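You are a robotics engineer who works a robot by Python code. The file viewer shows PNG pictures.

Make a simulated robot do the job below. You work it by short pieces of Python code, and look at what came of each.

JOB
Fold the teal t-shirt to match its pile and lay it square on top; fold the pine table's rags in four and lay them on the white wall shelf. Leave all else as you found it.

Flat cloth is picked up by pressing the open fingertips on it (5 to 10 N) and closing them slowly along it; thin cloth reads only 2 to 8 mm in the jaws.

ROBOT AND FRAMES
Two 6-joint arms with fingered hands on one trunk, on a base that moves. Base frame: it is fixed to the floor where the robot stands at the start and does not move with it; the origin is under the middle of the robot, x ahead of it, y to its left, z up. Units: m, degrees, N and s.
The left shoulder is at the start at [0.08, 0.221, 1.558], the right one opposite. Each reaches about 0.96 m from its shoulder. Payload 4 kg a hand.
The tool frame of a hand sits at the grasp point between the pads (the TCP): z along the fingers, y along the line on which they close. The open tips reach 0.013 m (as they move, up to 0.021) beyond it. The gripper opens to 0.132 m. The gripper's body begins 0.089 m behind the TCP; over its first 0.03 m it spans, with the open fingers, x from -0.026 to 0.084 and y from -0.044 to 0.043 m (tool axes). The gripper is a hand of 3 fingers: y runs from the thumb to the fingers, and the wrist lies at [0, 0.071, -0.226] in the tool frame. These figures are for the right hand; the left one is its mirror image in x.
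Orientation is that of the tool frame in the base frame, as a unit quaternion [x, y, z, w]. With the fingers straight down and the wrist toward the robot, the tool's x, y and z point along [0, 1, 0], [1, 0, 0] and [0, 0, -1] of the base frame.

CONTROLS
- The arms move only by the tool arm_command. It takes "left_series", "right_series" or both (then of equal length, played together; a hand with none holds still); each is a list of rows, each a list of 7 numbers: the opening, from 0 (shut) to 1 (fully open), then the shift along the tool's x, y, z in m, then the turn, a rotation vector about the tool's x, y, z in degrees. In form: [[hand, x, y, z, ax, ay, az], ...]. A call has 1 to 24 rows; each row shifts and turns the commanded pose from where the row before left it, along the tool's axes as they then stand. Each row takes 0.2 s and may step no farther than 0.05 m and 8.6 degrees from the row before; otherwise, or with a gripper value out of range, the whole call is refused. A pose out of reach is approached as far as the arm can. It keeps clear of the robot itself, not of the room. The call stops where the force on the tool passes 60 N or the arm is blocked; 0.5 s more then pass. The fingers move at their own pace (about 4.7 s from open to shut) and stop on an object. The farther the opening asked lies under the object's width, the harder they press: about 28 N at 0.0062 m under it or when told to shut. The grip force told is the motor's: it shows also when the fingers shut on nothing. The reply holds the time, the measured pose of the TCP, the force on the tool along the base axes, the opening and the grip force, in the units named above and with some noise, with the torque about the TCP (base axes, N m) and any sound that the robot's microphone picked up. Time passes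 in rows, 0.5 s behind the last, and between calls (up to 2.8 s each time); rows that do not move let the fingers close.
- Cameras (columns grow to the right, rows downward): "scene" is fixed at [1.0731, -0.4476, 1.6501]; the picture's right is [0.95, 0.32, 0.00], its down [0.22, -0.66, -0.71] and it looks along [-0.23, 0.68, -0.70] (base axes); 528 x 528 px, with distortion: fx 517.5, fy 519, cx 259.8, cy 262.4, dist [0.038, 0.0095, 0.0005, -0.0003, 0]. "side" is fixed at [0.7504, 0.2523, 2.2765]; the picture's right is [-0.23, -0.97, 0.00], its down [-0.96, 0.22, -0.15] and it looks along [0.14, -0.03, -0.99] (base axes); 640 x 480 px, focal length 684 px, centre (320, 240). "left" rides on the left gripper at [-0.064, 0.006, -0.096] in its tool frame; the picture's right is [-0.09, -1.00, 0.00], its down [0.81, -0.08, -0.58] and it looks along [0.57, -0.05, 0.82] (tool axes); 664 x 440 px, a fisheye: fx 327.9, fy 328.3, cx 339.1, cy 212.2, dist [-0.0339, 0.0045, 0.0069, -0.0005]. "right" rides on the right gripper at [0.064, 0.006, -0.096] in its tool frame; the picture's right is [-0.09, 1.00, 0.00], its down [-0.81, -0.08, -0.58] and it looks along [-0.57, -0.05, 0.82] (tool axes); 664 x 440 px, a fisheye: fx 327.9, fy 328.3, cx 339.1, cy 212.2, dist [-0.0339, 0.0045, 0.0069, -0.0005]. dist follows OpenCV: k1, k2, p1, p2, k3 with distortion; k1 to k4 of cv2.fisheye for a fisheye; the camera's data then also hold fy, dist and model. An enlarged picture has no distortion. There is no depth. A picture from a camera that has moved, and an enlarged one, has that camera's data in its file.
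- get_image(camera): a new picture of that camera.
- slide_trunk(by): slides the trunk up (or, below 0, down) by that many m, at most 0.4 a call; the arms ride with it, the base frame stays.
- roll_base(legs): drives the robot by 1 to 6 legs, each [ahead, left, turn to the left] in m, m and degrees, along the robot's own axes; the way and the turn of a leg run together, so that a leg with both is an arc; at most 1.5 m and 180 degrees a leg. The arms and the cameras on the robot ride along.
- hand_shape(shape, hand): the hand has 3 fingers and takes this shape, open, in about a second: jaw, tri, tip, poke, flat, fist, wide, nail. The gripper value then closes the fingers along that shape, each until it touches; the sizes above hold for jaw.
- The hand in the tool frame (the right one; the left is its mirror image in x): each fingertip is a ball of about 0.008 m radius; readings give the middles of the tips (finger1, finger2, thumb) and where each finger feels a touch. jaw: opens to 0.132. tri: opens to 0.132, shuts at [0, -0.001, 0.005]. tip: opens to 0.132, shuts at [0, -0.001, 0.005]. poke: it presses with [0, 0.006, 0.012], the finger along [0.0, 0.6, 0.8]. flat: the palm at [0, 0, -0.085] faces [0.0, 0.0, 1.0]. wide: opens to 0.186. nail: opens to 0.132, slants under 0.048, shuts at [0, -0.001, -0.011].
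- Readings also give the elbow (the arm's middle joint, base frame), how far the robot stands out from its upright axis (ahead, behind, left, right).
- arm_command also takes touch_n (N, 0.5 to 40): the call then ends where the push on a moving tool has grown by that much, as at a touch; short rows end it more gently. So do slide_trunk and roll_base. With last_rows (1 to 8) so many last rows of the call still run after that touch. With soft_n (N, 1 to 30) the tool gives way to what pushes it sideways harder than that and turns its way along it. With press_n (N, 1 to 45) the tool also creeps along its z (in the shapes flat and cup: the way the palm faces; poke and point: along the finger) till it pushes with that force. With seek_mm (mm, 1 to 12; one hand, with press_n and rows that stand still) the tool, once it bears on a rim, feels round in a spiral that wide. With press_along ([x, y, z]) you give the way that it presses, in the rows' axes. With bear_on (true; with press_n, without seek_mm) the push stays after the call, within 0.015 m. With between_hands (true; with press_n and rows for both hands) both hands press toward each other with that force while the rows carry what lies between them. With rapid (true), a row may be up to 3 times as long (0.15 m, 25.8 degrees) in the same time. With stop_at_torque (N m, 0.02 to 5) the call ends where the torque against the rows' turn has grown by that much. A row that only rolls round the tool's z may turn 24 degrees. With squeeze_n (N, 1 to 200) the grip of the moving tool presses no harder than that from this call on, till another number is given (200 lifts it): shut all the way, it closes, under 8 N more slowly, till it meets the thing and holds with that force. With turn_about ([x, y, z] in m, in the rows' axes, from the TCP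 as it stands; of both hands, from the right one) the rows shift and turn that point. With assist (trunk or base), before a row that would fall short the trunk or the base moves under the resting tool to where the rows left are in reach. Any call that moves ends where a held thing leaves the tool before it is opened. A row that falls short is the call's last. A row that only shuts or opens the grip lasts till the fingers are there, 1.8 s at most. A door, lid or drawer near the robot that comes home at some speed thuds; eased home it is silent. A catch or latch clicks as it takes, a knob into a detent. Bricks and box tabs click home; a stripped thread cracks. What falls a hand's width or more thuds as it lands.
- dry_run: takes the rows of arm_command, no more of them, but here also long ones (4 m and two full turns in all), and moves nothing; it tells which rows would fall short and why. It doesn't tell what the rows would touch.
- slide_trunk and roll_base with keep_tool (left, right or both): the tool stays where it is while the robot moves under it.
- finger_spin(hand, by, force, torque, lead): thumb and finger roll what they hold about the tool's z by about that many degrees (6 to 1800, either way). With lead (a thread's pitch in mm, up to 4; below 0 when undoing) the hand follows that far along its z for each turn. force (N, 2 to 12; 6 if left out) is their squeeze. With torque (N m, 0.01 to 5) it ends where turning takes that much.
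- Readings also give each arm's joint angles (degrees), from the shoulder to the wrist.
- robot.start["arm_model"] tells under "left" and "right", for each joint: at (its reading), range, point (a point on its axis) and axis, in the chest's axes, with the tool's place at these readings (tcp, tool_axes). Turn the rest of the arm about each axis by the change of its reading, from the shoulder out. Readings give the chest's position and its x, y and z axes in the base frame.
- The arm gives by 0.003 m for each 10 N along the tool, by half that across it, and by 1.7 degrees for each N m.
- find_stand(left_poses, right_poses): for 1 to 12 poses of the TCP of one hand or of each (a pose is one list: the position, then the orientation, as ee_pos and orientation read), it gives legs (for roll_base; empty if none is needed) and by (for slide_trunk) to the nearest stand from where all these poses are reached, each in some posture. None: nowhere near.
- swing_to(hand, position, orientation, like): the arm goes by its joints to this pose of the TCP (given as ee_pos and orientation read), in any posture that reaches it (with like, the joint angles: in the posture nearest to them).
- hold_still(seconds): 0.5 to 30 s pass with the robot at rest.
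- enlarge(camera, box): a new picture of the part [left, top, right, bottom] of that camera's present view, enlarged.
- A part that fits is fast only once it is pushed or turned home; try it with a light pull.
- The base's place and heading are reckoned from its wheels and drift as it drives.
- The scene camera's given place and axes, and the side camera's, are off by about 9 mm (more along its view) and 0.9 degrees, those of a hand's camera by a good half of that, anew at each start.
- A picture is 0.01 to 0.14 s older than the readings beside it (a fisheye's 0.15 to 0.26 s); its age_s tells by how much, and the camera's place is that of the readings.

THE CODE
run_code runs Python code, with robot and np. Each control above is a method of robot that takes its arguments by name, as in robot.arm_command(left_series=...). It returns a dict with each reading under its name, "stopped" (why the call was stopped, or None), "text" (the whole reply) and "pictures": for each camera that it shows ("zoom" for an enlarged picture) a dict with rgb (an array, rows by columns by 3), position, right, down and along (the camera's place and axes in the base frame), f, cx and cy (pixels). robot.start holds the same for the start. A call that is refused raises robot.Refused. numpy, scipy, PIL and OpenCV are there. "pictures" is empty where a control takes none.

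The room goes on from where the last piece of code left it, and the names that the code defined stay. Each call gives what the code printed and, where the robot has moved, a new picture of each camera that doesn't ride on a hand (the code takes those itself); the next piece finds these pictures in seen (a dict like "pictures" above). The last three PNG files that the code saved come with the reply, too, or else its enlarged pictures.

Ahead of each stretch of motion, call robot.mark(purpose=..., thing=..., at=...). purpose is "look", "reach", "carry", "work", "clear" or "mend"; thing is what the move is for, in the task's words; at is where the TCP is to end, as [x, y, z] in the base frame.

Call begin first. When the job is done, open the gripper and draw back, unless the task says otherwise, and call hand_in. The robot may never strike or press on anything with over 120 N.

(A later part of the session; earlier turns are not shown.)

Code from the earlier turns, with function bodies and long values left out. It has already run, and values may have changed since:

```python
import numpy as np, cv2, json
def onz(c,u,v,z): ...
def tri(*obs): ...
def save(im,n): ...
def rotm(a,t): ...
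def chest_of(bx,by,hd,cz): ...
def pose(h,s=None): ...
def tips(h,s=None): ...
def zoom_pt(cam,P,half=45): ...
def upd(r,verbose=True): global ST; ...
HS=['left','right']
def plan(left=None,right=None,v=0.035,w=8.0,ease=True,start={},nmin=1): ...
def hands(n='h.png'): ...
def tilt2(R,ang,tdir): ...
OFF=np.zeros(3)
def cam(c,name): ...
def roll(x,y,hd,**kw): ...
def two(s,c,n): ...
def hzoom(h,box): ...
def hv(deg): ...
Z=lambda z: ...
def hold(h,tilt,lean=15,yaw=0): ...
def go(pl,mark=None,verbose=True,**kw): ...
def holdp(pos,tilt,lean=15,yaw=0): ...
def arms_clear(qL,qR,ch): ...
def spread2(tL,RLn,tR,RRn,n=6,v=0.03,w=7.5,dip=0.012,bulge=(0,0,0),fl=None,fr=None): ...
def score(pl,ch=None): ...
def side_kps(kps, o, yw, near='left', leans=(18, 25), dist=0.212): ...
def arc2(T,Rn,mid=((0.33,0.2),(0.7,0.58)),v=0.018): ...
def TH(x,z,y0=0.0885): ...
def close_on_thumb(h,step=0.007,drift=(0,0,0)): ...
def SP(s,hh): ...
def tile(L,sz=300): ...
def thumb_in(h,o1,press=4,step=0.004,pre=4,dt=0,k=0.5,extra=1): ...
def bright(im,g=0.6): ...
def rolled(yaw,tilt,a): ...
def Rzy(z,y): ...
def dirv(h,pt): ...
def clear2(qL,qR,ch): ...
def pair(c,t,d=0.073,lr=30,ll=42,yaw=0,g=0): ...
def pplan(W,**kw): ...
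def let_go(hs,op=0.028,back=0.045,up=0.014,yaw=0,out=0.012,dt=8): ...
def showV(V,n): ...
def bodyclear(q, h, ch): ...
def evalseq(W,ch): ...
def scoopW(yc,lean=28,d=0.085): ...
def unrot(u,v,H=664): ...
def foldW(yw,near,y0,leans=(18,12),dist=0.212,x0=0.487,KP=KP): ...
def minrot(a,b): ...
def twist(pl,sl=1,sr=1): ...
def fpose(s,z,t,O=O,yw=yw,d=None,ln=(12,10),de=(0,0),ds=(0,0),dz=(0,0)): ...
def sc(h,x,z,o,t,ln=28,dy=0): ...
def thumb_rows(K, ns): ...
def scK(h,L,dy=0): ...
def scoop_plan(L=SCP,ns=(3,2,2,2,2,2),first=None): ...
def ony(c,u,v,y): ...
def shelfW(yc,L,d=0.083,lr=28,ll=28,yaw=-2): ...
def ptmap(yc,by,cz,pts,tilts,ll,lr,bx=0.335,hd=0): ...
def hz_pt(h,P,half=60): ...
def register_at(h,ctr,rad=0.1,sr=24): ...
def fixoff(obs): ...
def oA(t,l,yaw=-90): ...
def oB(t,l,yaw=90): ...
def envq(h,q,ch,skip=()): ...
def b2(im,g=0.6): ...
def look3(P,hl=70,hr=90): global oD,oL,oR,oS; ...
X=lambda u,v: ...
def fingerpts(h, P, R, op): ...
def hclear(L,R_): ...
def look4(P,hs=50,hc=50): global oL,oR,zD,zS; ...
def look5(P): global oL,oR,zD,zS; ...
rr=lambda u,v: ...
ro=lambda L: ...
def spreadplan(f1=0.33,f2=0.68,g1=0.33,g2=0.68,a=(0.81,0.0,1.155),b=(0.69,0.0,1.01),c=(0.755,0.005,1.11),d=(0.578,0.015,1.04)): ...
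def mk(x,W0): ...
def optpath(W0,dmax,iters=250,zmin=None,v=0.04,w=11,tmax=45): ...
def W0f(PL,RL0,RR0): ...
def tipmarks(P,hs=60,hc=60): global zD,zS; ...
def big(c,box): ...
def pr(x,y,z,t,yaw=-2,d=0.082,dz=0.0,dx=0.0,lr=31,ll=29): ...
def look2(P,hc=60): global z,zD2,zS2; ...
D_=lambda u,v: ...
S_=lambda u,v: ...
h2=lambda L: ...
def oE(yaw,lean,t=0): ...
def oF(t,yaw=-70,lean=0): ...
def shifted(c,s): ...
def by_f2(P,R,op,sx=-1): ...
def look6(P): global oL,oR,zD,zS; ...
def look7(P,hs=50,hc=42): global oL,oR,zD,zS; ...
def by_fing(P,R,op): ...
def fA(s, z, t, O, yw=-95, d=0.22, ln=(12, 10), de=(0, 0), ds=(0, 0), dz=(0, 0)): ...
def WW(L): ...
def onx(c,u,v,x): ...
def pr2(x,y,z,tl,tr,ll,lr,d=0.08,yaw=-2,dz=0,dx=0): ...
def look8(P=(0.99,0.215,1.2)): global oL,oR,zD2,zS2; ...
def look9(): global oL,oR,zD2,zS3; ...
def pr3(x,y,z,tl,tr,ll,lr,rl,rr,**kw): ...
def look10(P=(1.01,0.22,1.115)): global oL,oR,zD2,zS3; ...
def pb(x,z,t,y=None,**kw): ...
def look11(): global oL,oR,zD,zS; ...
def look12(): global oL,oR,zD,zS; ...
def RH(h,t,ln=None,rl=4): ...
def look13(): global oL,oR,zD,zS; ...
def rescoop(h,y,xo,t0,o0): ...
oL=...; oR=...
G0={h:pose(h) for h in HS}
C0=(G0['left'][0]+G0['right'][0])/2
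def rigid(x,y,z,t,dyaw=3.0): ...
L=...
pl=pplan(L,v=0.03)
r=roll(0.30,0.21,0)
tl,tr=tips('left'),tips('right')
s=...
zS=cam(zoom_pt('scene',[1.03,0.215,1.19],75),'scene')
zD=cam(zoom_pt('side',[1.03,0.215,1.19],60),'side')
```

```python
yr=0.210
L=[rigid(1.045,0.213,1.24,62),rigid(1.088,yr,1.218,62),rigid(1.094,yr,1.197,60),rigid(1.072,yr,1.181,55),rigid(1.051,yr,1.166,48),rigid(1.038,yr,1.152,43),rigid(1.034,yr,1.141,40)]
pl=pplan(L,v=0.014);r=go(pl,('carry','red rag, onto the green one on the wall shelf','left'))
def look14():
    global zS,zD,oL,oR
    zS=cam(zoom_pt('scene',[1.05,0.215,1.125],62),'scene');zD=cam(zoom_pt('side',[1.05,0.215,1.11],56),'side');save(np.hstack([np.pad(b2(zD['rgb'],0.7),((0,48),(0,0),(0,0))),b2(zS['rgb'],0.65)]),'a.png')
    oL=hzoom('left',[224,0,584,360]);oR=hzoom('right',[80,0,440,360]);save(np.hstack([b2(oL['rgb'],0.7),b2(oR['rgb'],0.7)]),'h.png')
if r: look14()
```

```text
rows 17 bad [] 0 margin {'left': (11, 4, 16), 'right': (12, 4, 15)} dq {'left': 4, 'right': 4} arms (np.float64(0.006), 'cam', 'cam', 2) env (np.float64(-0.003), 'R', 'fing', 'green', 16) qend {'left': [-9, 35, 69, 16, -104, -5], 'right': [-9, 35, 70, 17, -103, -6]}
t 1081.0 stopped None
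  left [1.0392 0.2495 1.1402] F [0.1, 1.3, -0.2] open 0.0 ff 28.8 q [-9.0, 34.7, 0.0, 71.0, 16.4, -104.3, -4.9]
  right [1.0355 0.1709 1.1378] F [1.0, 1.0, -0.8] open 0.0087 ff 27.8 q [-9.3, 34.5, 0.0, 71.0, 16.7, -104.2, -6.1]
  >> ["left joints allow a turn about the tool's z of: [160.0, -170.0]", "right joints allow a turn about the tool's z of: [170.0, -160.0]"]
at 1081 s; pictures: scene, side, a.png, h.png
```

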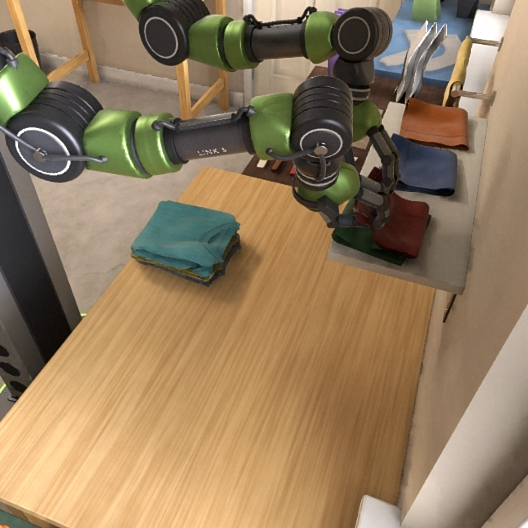

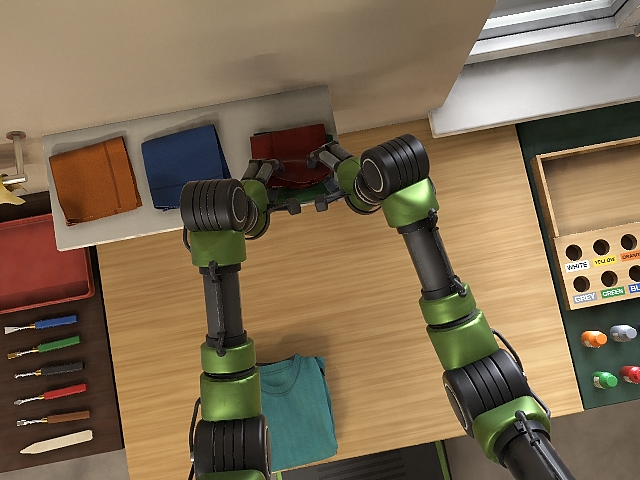

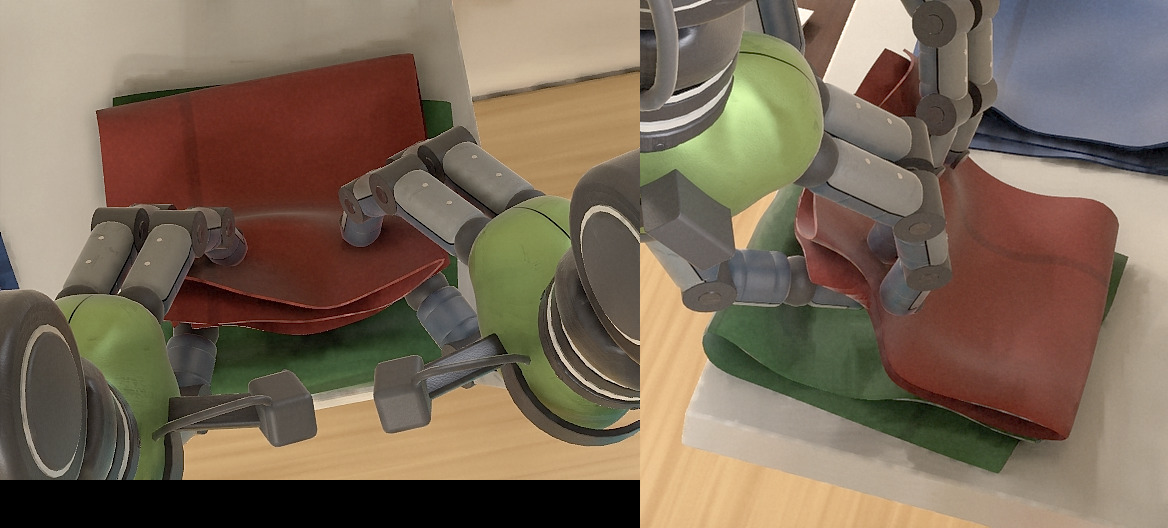

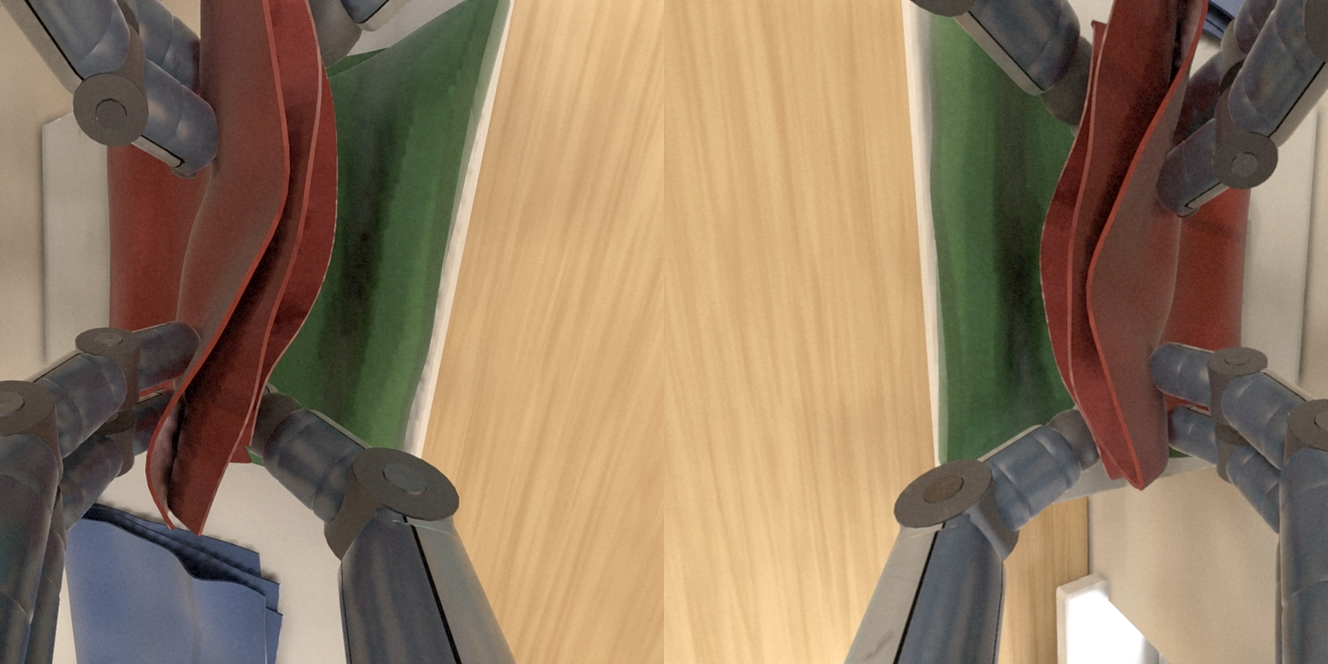

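```python
pl={}
for h,pre,post in (('left',0,7),('right',7,0)):
    P,R=pose(h);t0=P+R@np.array([0,-0.009,0.004]);b=-hv(-2);s=hv(88)*(1 if h=='left' else -1)
    K=[(t0,R,0.0),(t0+b*0.011+Z(0.001),R,0.02),(t0+b*0.036+Z(0.004),tilt2(R,3,-2),0.032),(t0+b*0.075+Z(0.01)+s*0.006,tilt2(R,8,-2),0.036)]
    sq=thumb_rows(K,[4,2,3]);pl[h]=[(P,R,0.0)]*pre+sq+[sq[-1]]*post
print(min(hclear((a[0],a[1],a[2]*0.132),(b[0],b[1],b[2]*0.132))[0] for a,b in zip(pl['left'],pl['right'])))
r=go(pl,('clear','red rag on the wall shelf','left'))
if r: look14()
```

```text
(0.0056, 'cam', 'cam')
rows 16 bad [] 0 margin {'left': (8, 4, 7), 'right': (9, 4, 11)} dq {'left': 5, 'right': 5} arms (np.float64(0.006), 'cam', 'cam', 0) env (np.float64(-0.005), 'R', 'fing', 'green', 0) qend {'left': [-10, 21, 94, 15, -106, -4], 'right': [-11, 21, 94, 15, -106, -5]}
t 1084.6 stopped None
  left [0.9743 0.2571 1.1641] F [0.4, 2.4, -0.8] open 0.0361 ff 0.0 q [-9.7, 20.8, 0.0, 95.3, 15.5, -106.4, -4.0]
  right [0.9701 0.1685 1.1622] F [0.7, 1.7, -1.5] open 0.035 ff 0.0 q [-10.8, 20.7, 0.0, 95.2, 15.0, -106.3, -4.4]
  >> ["left joints allow a turn about the tool's z of: [160.0, -170.0]", "right joints allow a turn about the tool's z of: [170.0, -160.0]"]
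at 1085 s; pictures: scene, side, a.png, h.png
```

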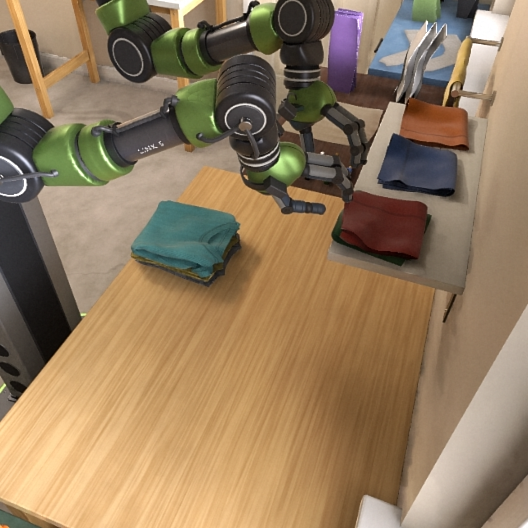

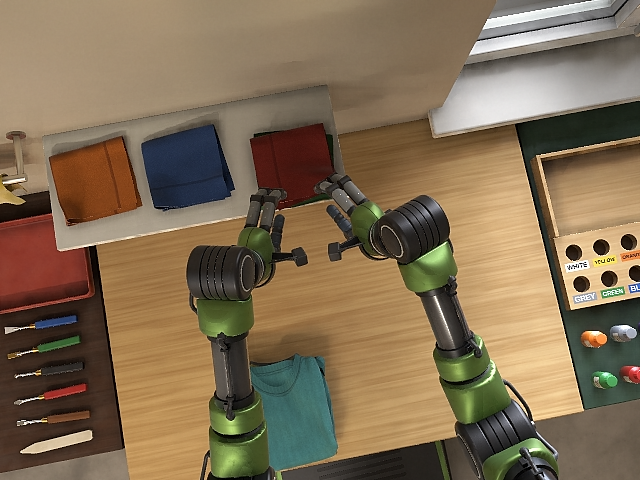

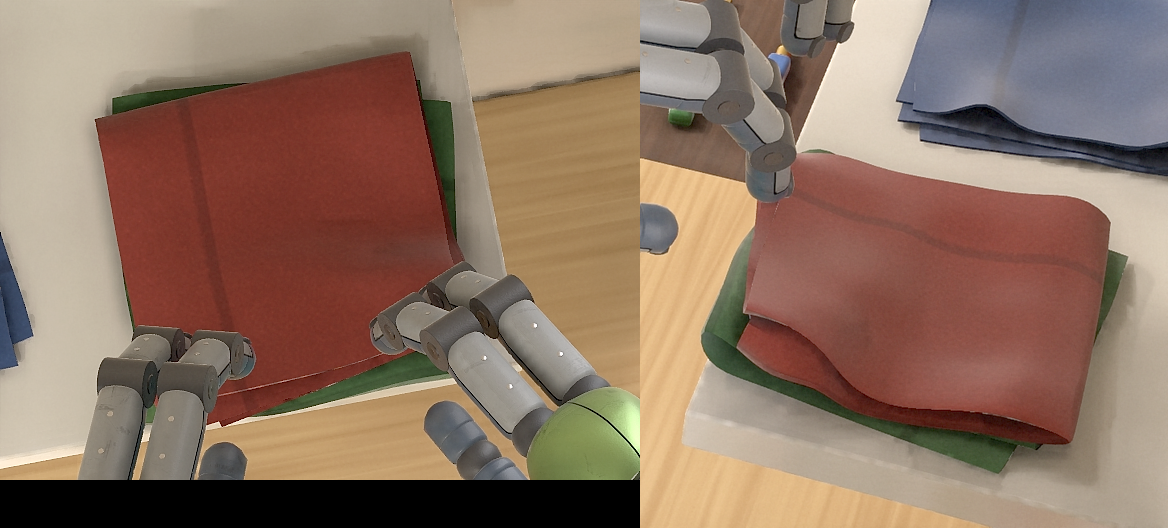

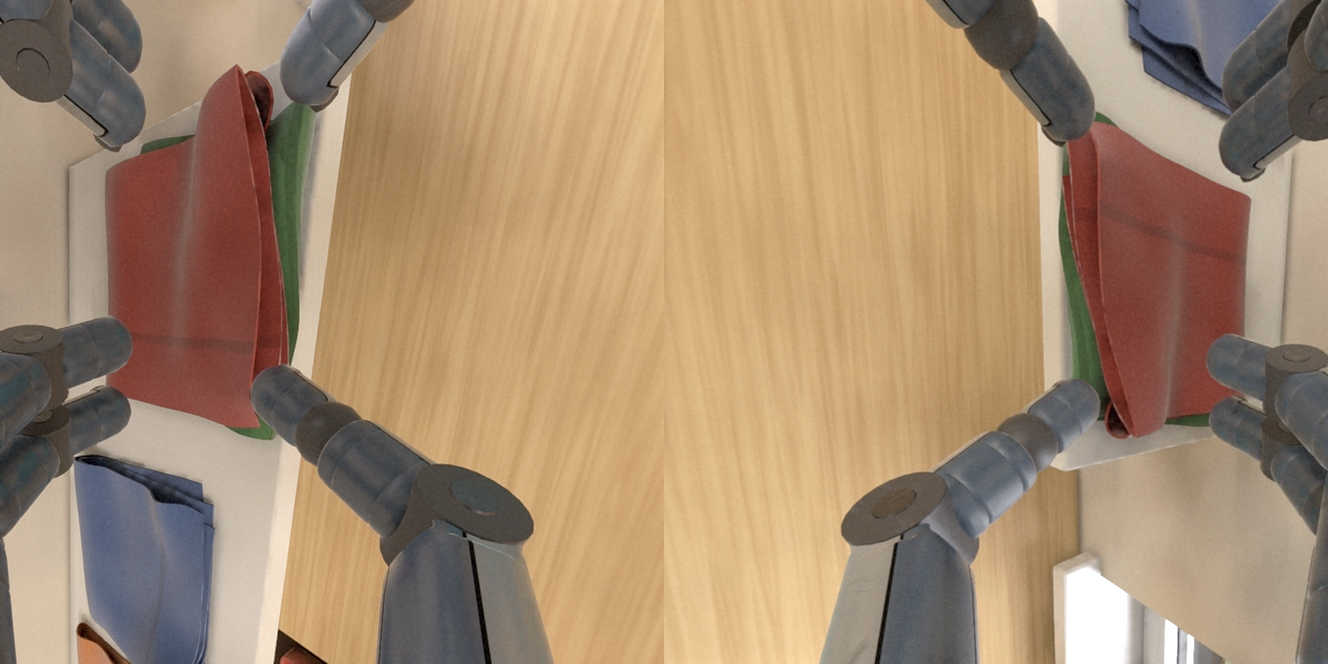

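```python
W=dict(left=[(np.array([0.90,0.28,1.158]),hold('left',54,22,-2),0.08),(np.array([0.77,0.37,1.12]),hold('left',60,12,0),0.132)],
       right=[(np.array([0.90,0.14,1.158]),hold('right',54,22,-2),0.08),(np.array([0.77,0.04,1.12]),hold('right',60,12,0),0.132)])
pl=plan(**W,v=0.018);r=go(pl,('clear','hands away from the wall shelf','left'))
zS=cam(zoom_pt('scene',[1.08,0.37,1.10],95),'scene');zD=cam(zoom_pt('side',[1.08,0.39,1.10],125),'side');save(np.hstack([np.pad(b2(zD['rgb'],0.8),((0,48),(0,0),(0,0))),b2(zS['rgb'],0.75)]),'a.png')
zS2=cam(zoom_pt('scene',[1.05,0.215,1.11],55),'scene');zD2=cam(zoom_pt('side',[1.05,0.215,1.11],52),'side');save(np.hstack([np.pad(b2(zD2['rgb'],0.7),((0,48),(0,0),(0,0))),b2(zS2['rgb'],0.65)]),'c.png')
zS3=cam(zoom_pt('scene',[0.63,0.35,0.82],65),'scene');oL=hz_pt('left',[0.63,0.35,0.83],110);save(np.hstack([np.pad(b2(zS3['rgb'],0.8),((0,136),(0,0),(0,0))),b2(oL['rgb'],0.8)]),'h.png')
```

```text
rows 16 bad [] 0 margin {'left': (9, 4, 0), 'right': (9, 4, 0)} dq {'left': 4, 'right': 4} arms (np.float64(0.015), 'cam', 'cam', 0) env (np.float64(0.033), 'L', 'fing', 'green', 0) qend {'left': [-3, -21, 130, 8, -90, -5], 'right': [-1, -21, 130, 9, -90, -7]}
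t 1088.3 stopped None
  left [0.7696 0.3705 1.1214] F [1.2, 2.4, -0.8] open 0.1319 ff 0.0 q [-3.0, -21.0, 0.0, 130.7, 7.9, -90.0, -4.9]
  right [0.7696 0.0403 1.1197] F [1.5, 1.5, -2.3] open 0.13 ff 0.0 q [-1.0, -20.9, 0.0, 130.3, 9.3, -90.0, -7.1]
  >> ["left joints allow a turn about the tool's z of: [160.0, -170.0]", "right joints allow a turn about the tool's z of: [170.0, -150.0]"]
at 1088 s; pictures: scene, side, a.png, c.png, h.png
```

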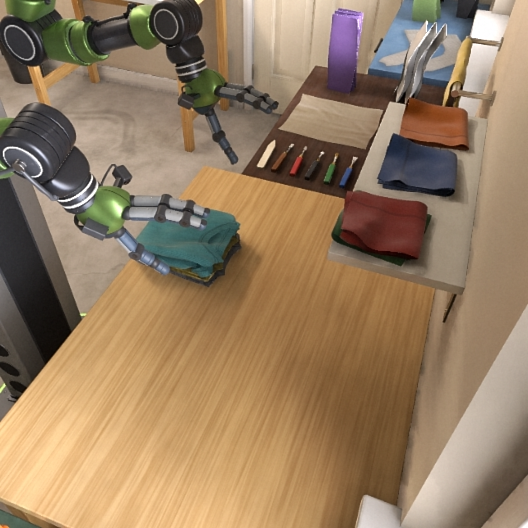

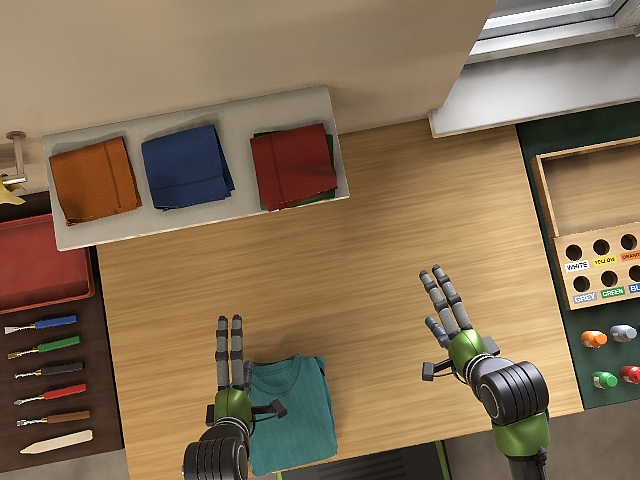

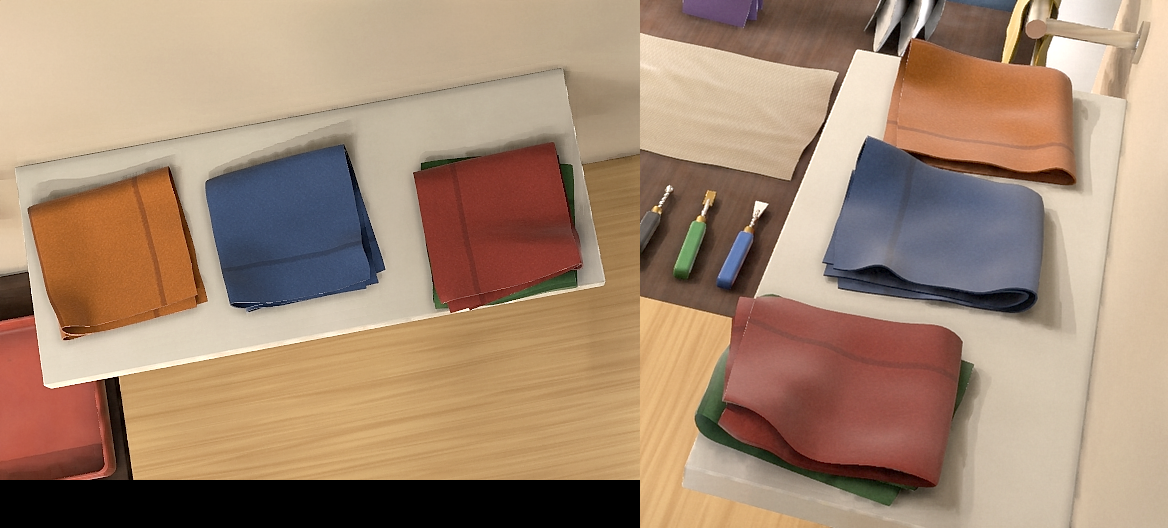

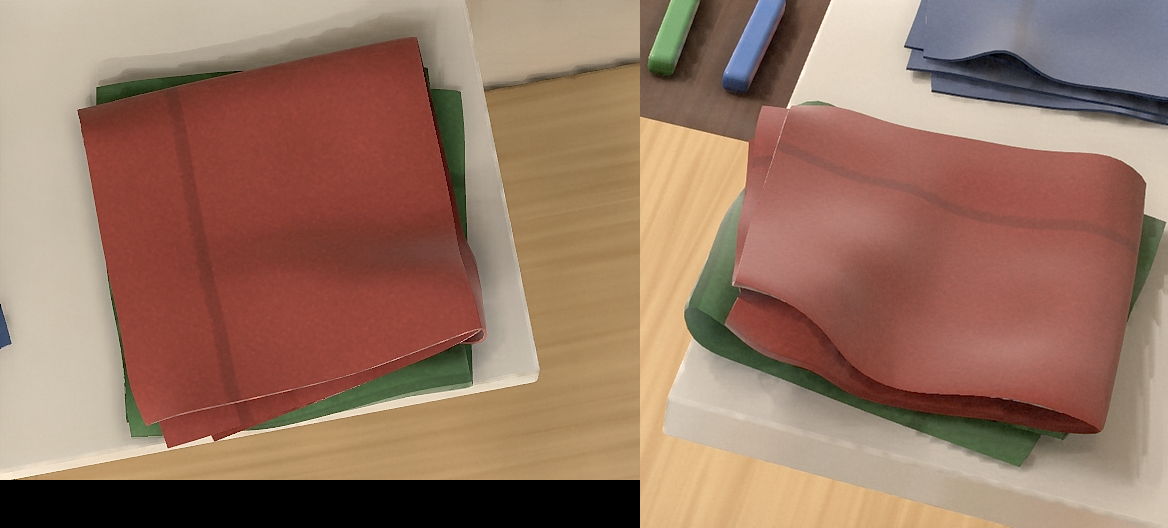

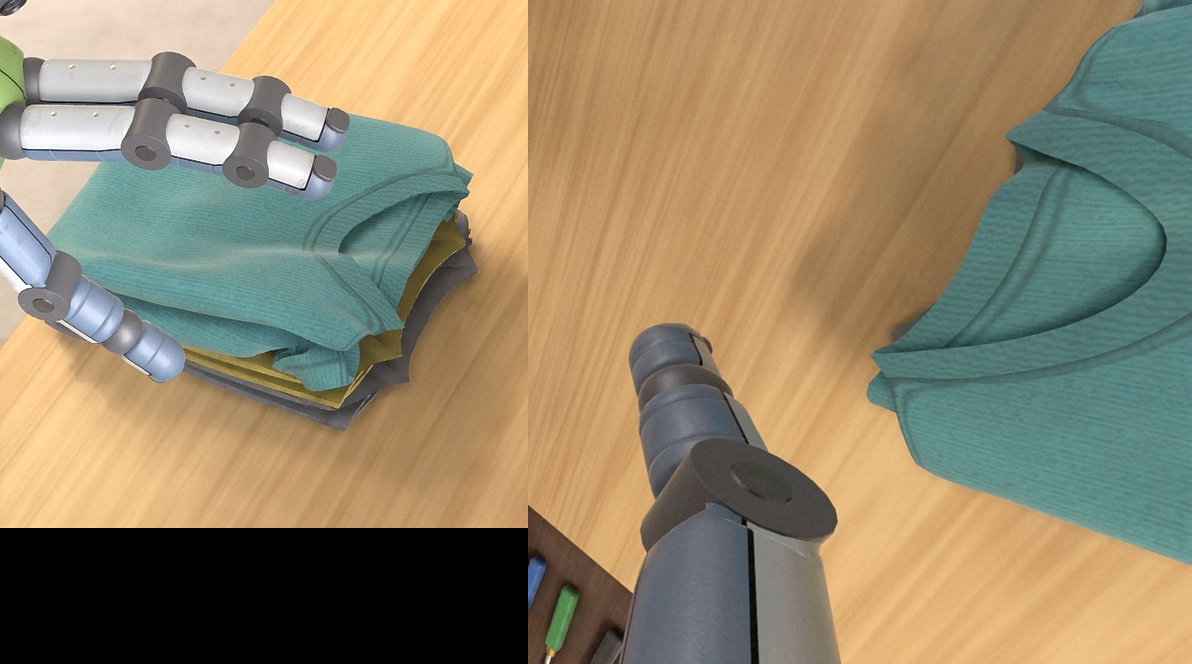

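```python
upd(robot.hold_still(seconds=3),False)
now={c:robot.get_image(camera=c)['pictures'][c]['rgb'] for c in ('scene','side')};st={c:np.array(robot.start['pictures'][c]['rgb']) for c in ('scene','side')}
save(np.hstack([st['scene'],now['scene']]),'a.png');save(np.hstack([st['side'],now['side']]),'c.png');p=hands('b.png')
z2=cam(zoom_pt('side',[1.05,0.215,1.11],52),'side');print('change at the stack',np.abs(cv2.GaussianBlur(z2['rgb'],(7,7),0).astype(int)-cv2.GaussianBlur(zD2['rgb'],(7,7),0)).max())
print('red corners',[onz(zD2,u,v,z).round(3) for u,v,z in ((80,110,1.112),(416,38,1.118),(484,335,1.13),(145,424,1.128),(168,447,1.122),(214,440,1.12))])
```

```text
change at the stack 6
red corners [array([1.11 , 0.277, 1.112]), array([1.108, 0.147, 1.118]), array([0.988, 0.149, 1.13 ]), array([0.983, 0.278, 1.128]), array([0.974, 0.271, 1.122]), array([0.974, 0.254, 1.12 ])]
at 1091 s; pictures: scene, side, a.png, c.png, b.png
```

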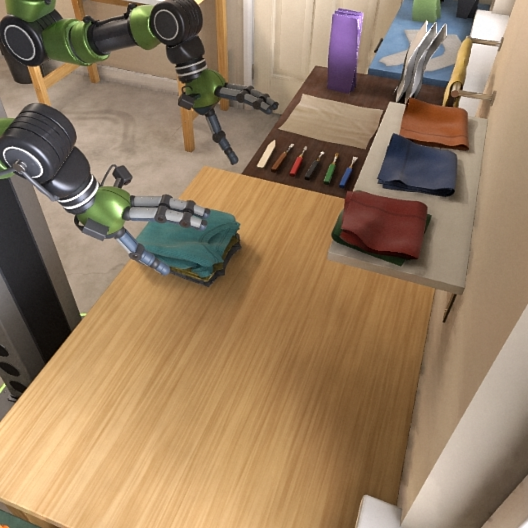

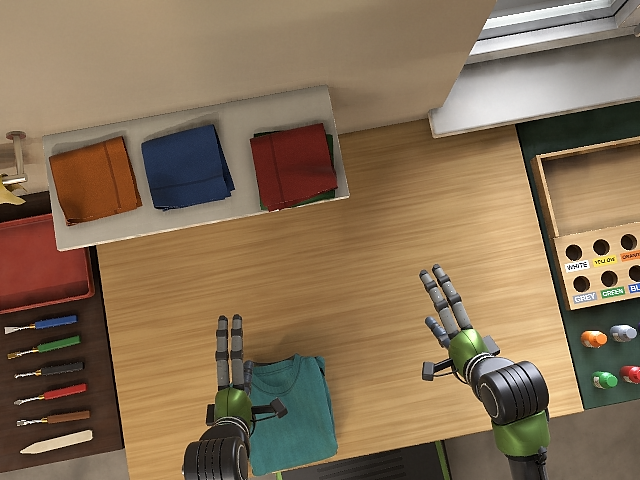

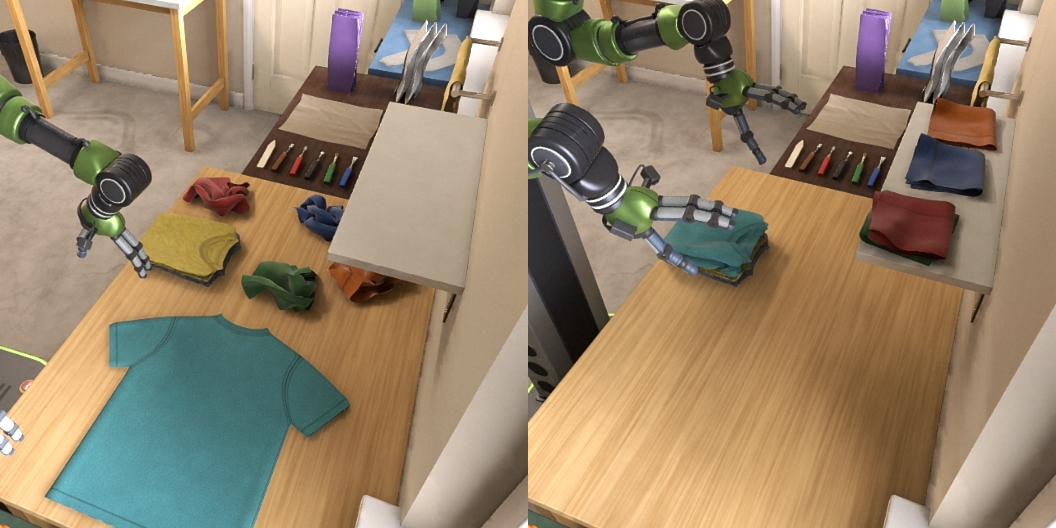

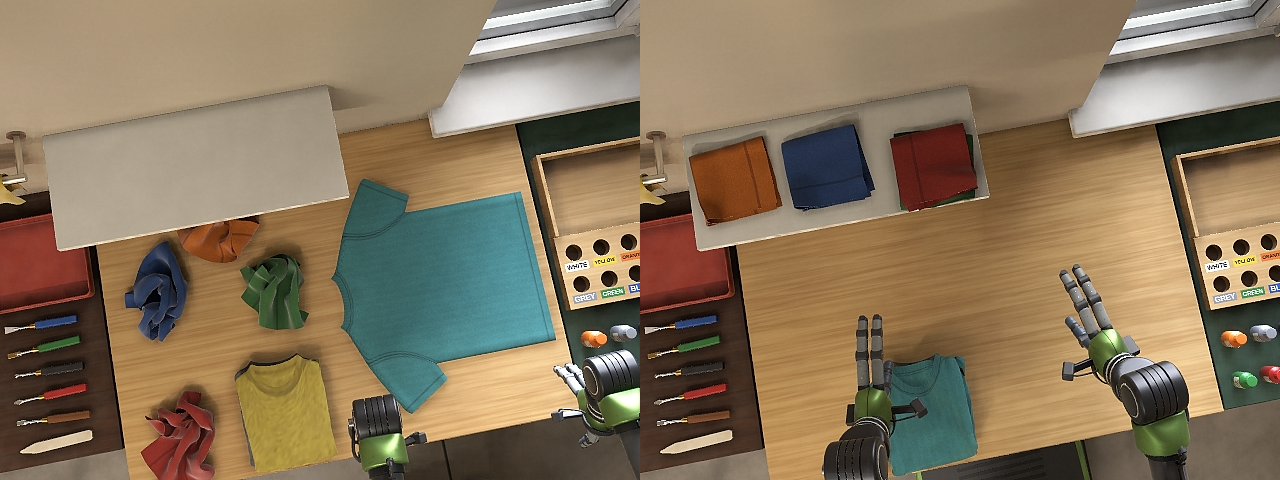

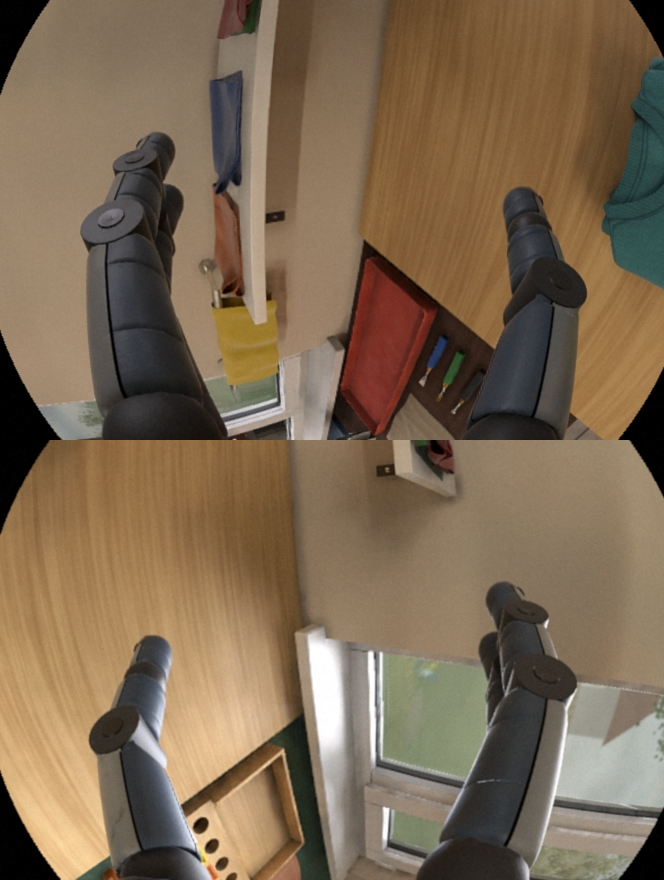

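Request:
hand_in()

```text
Handed in.
```

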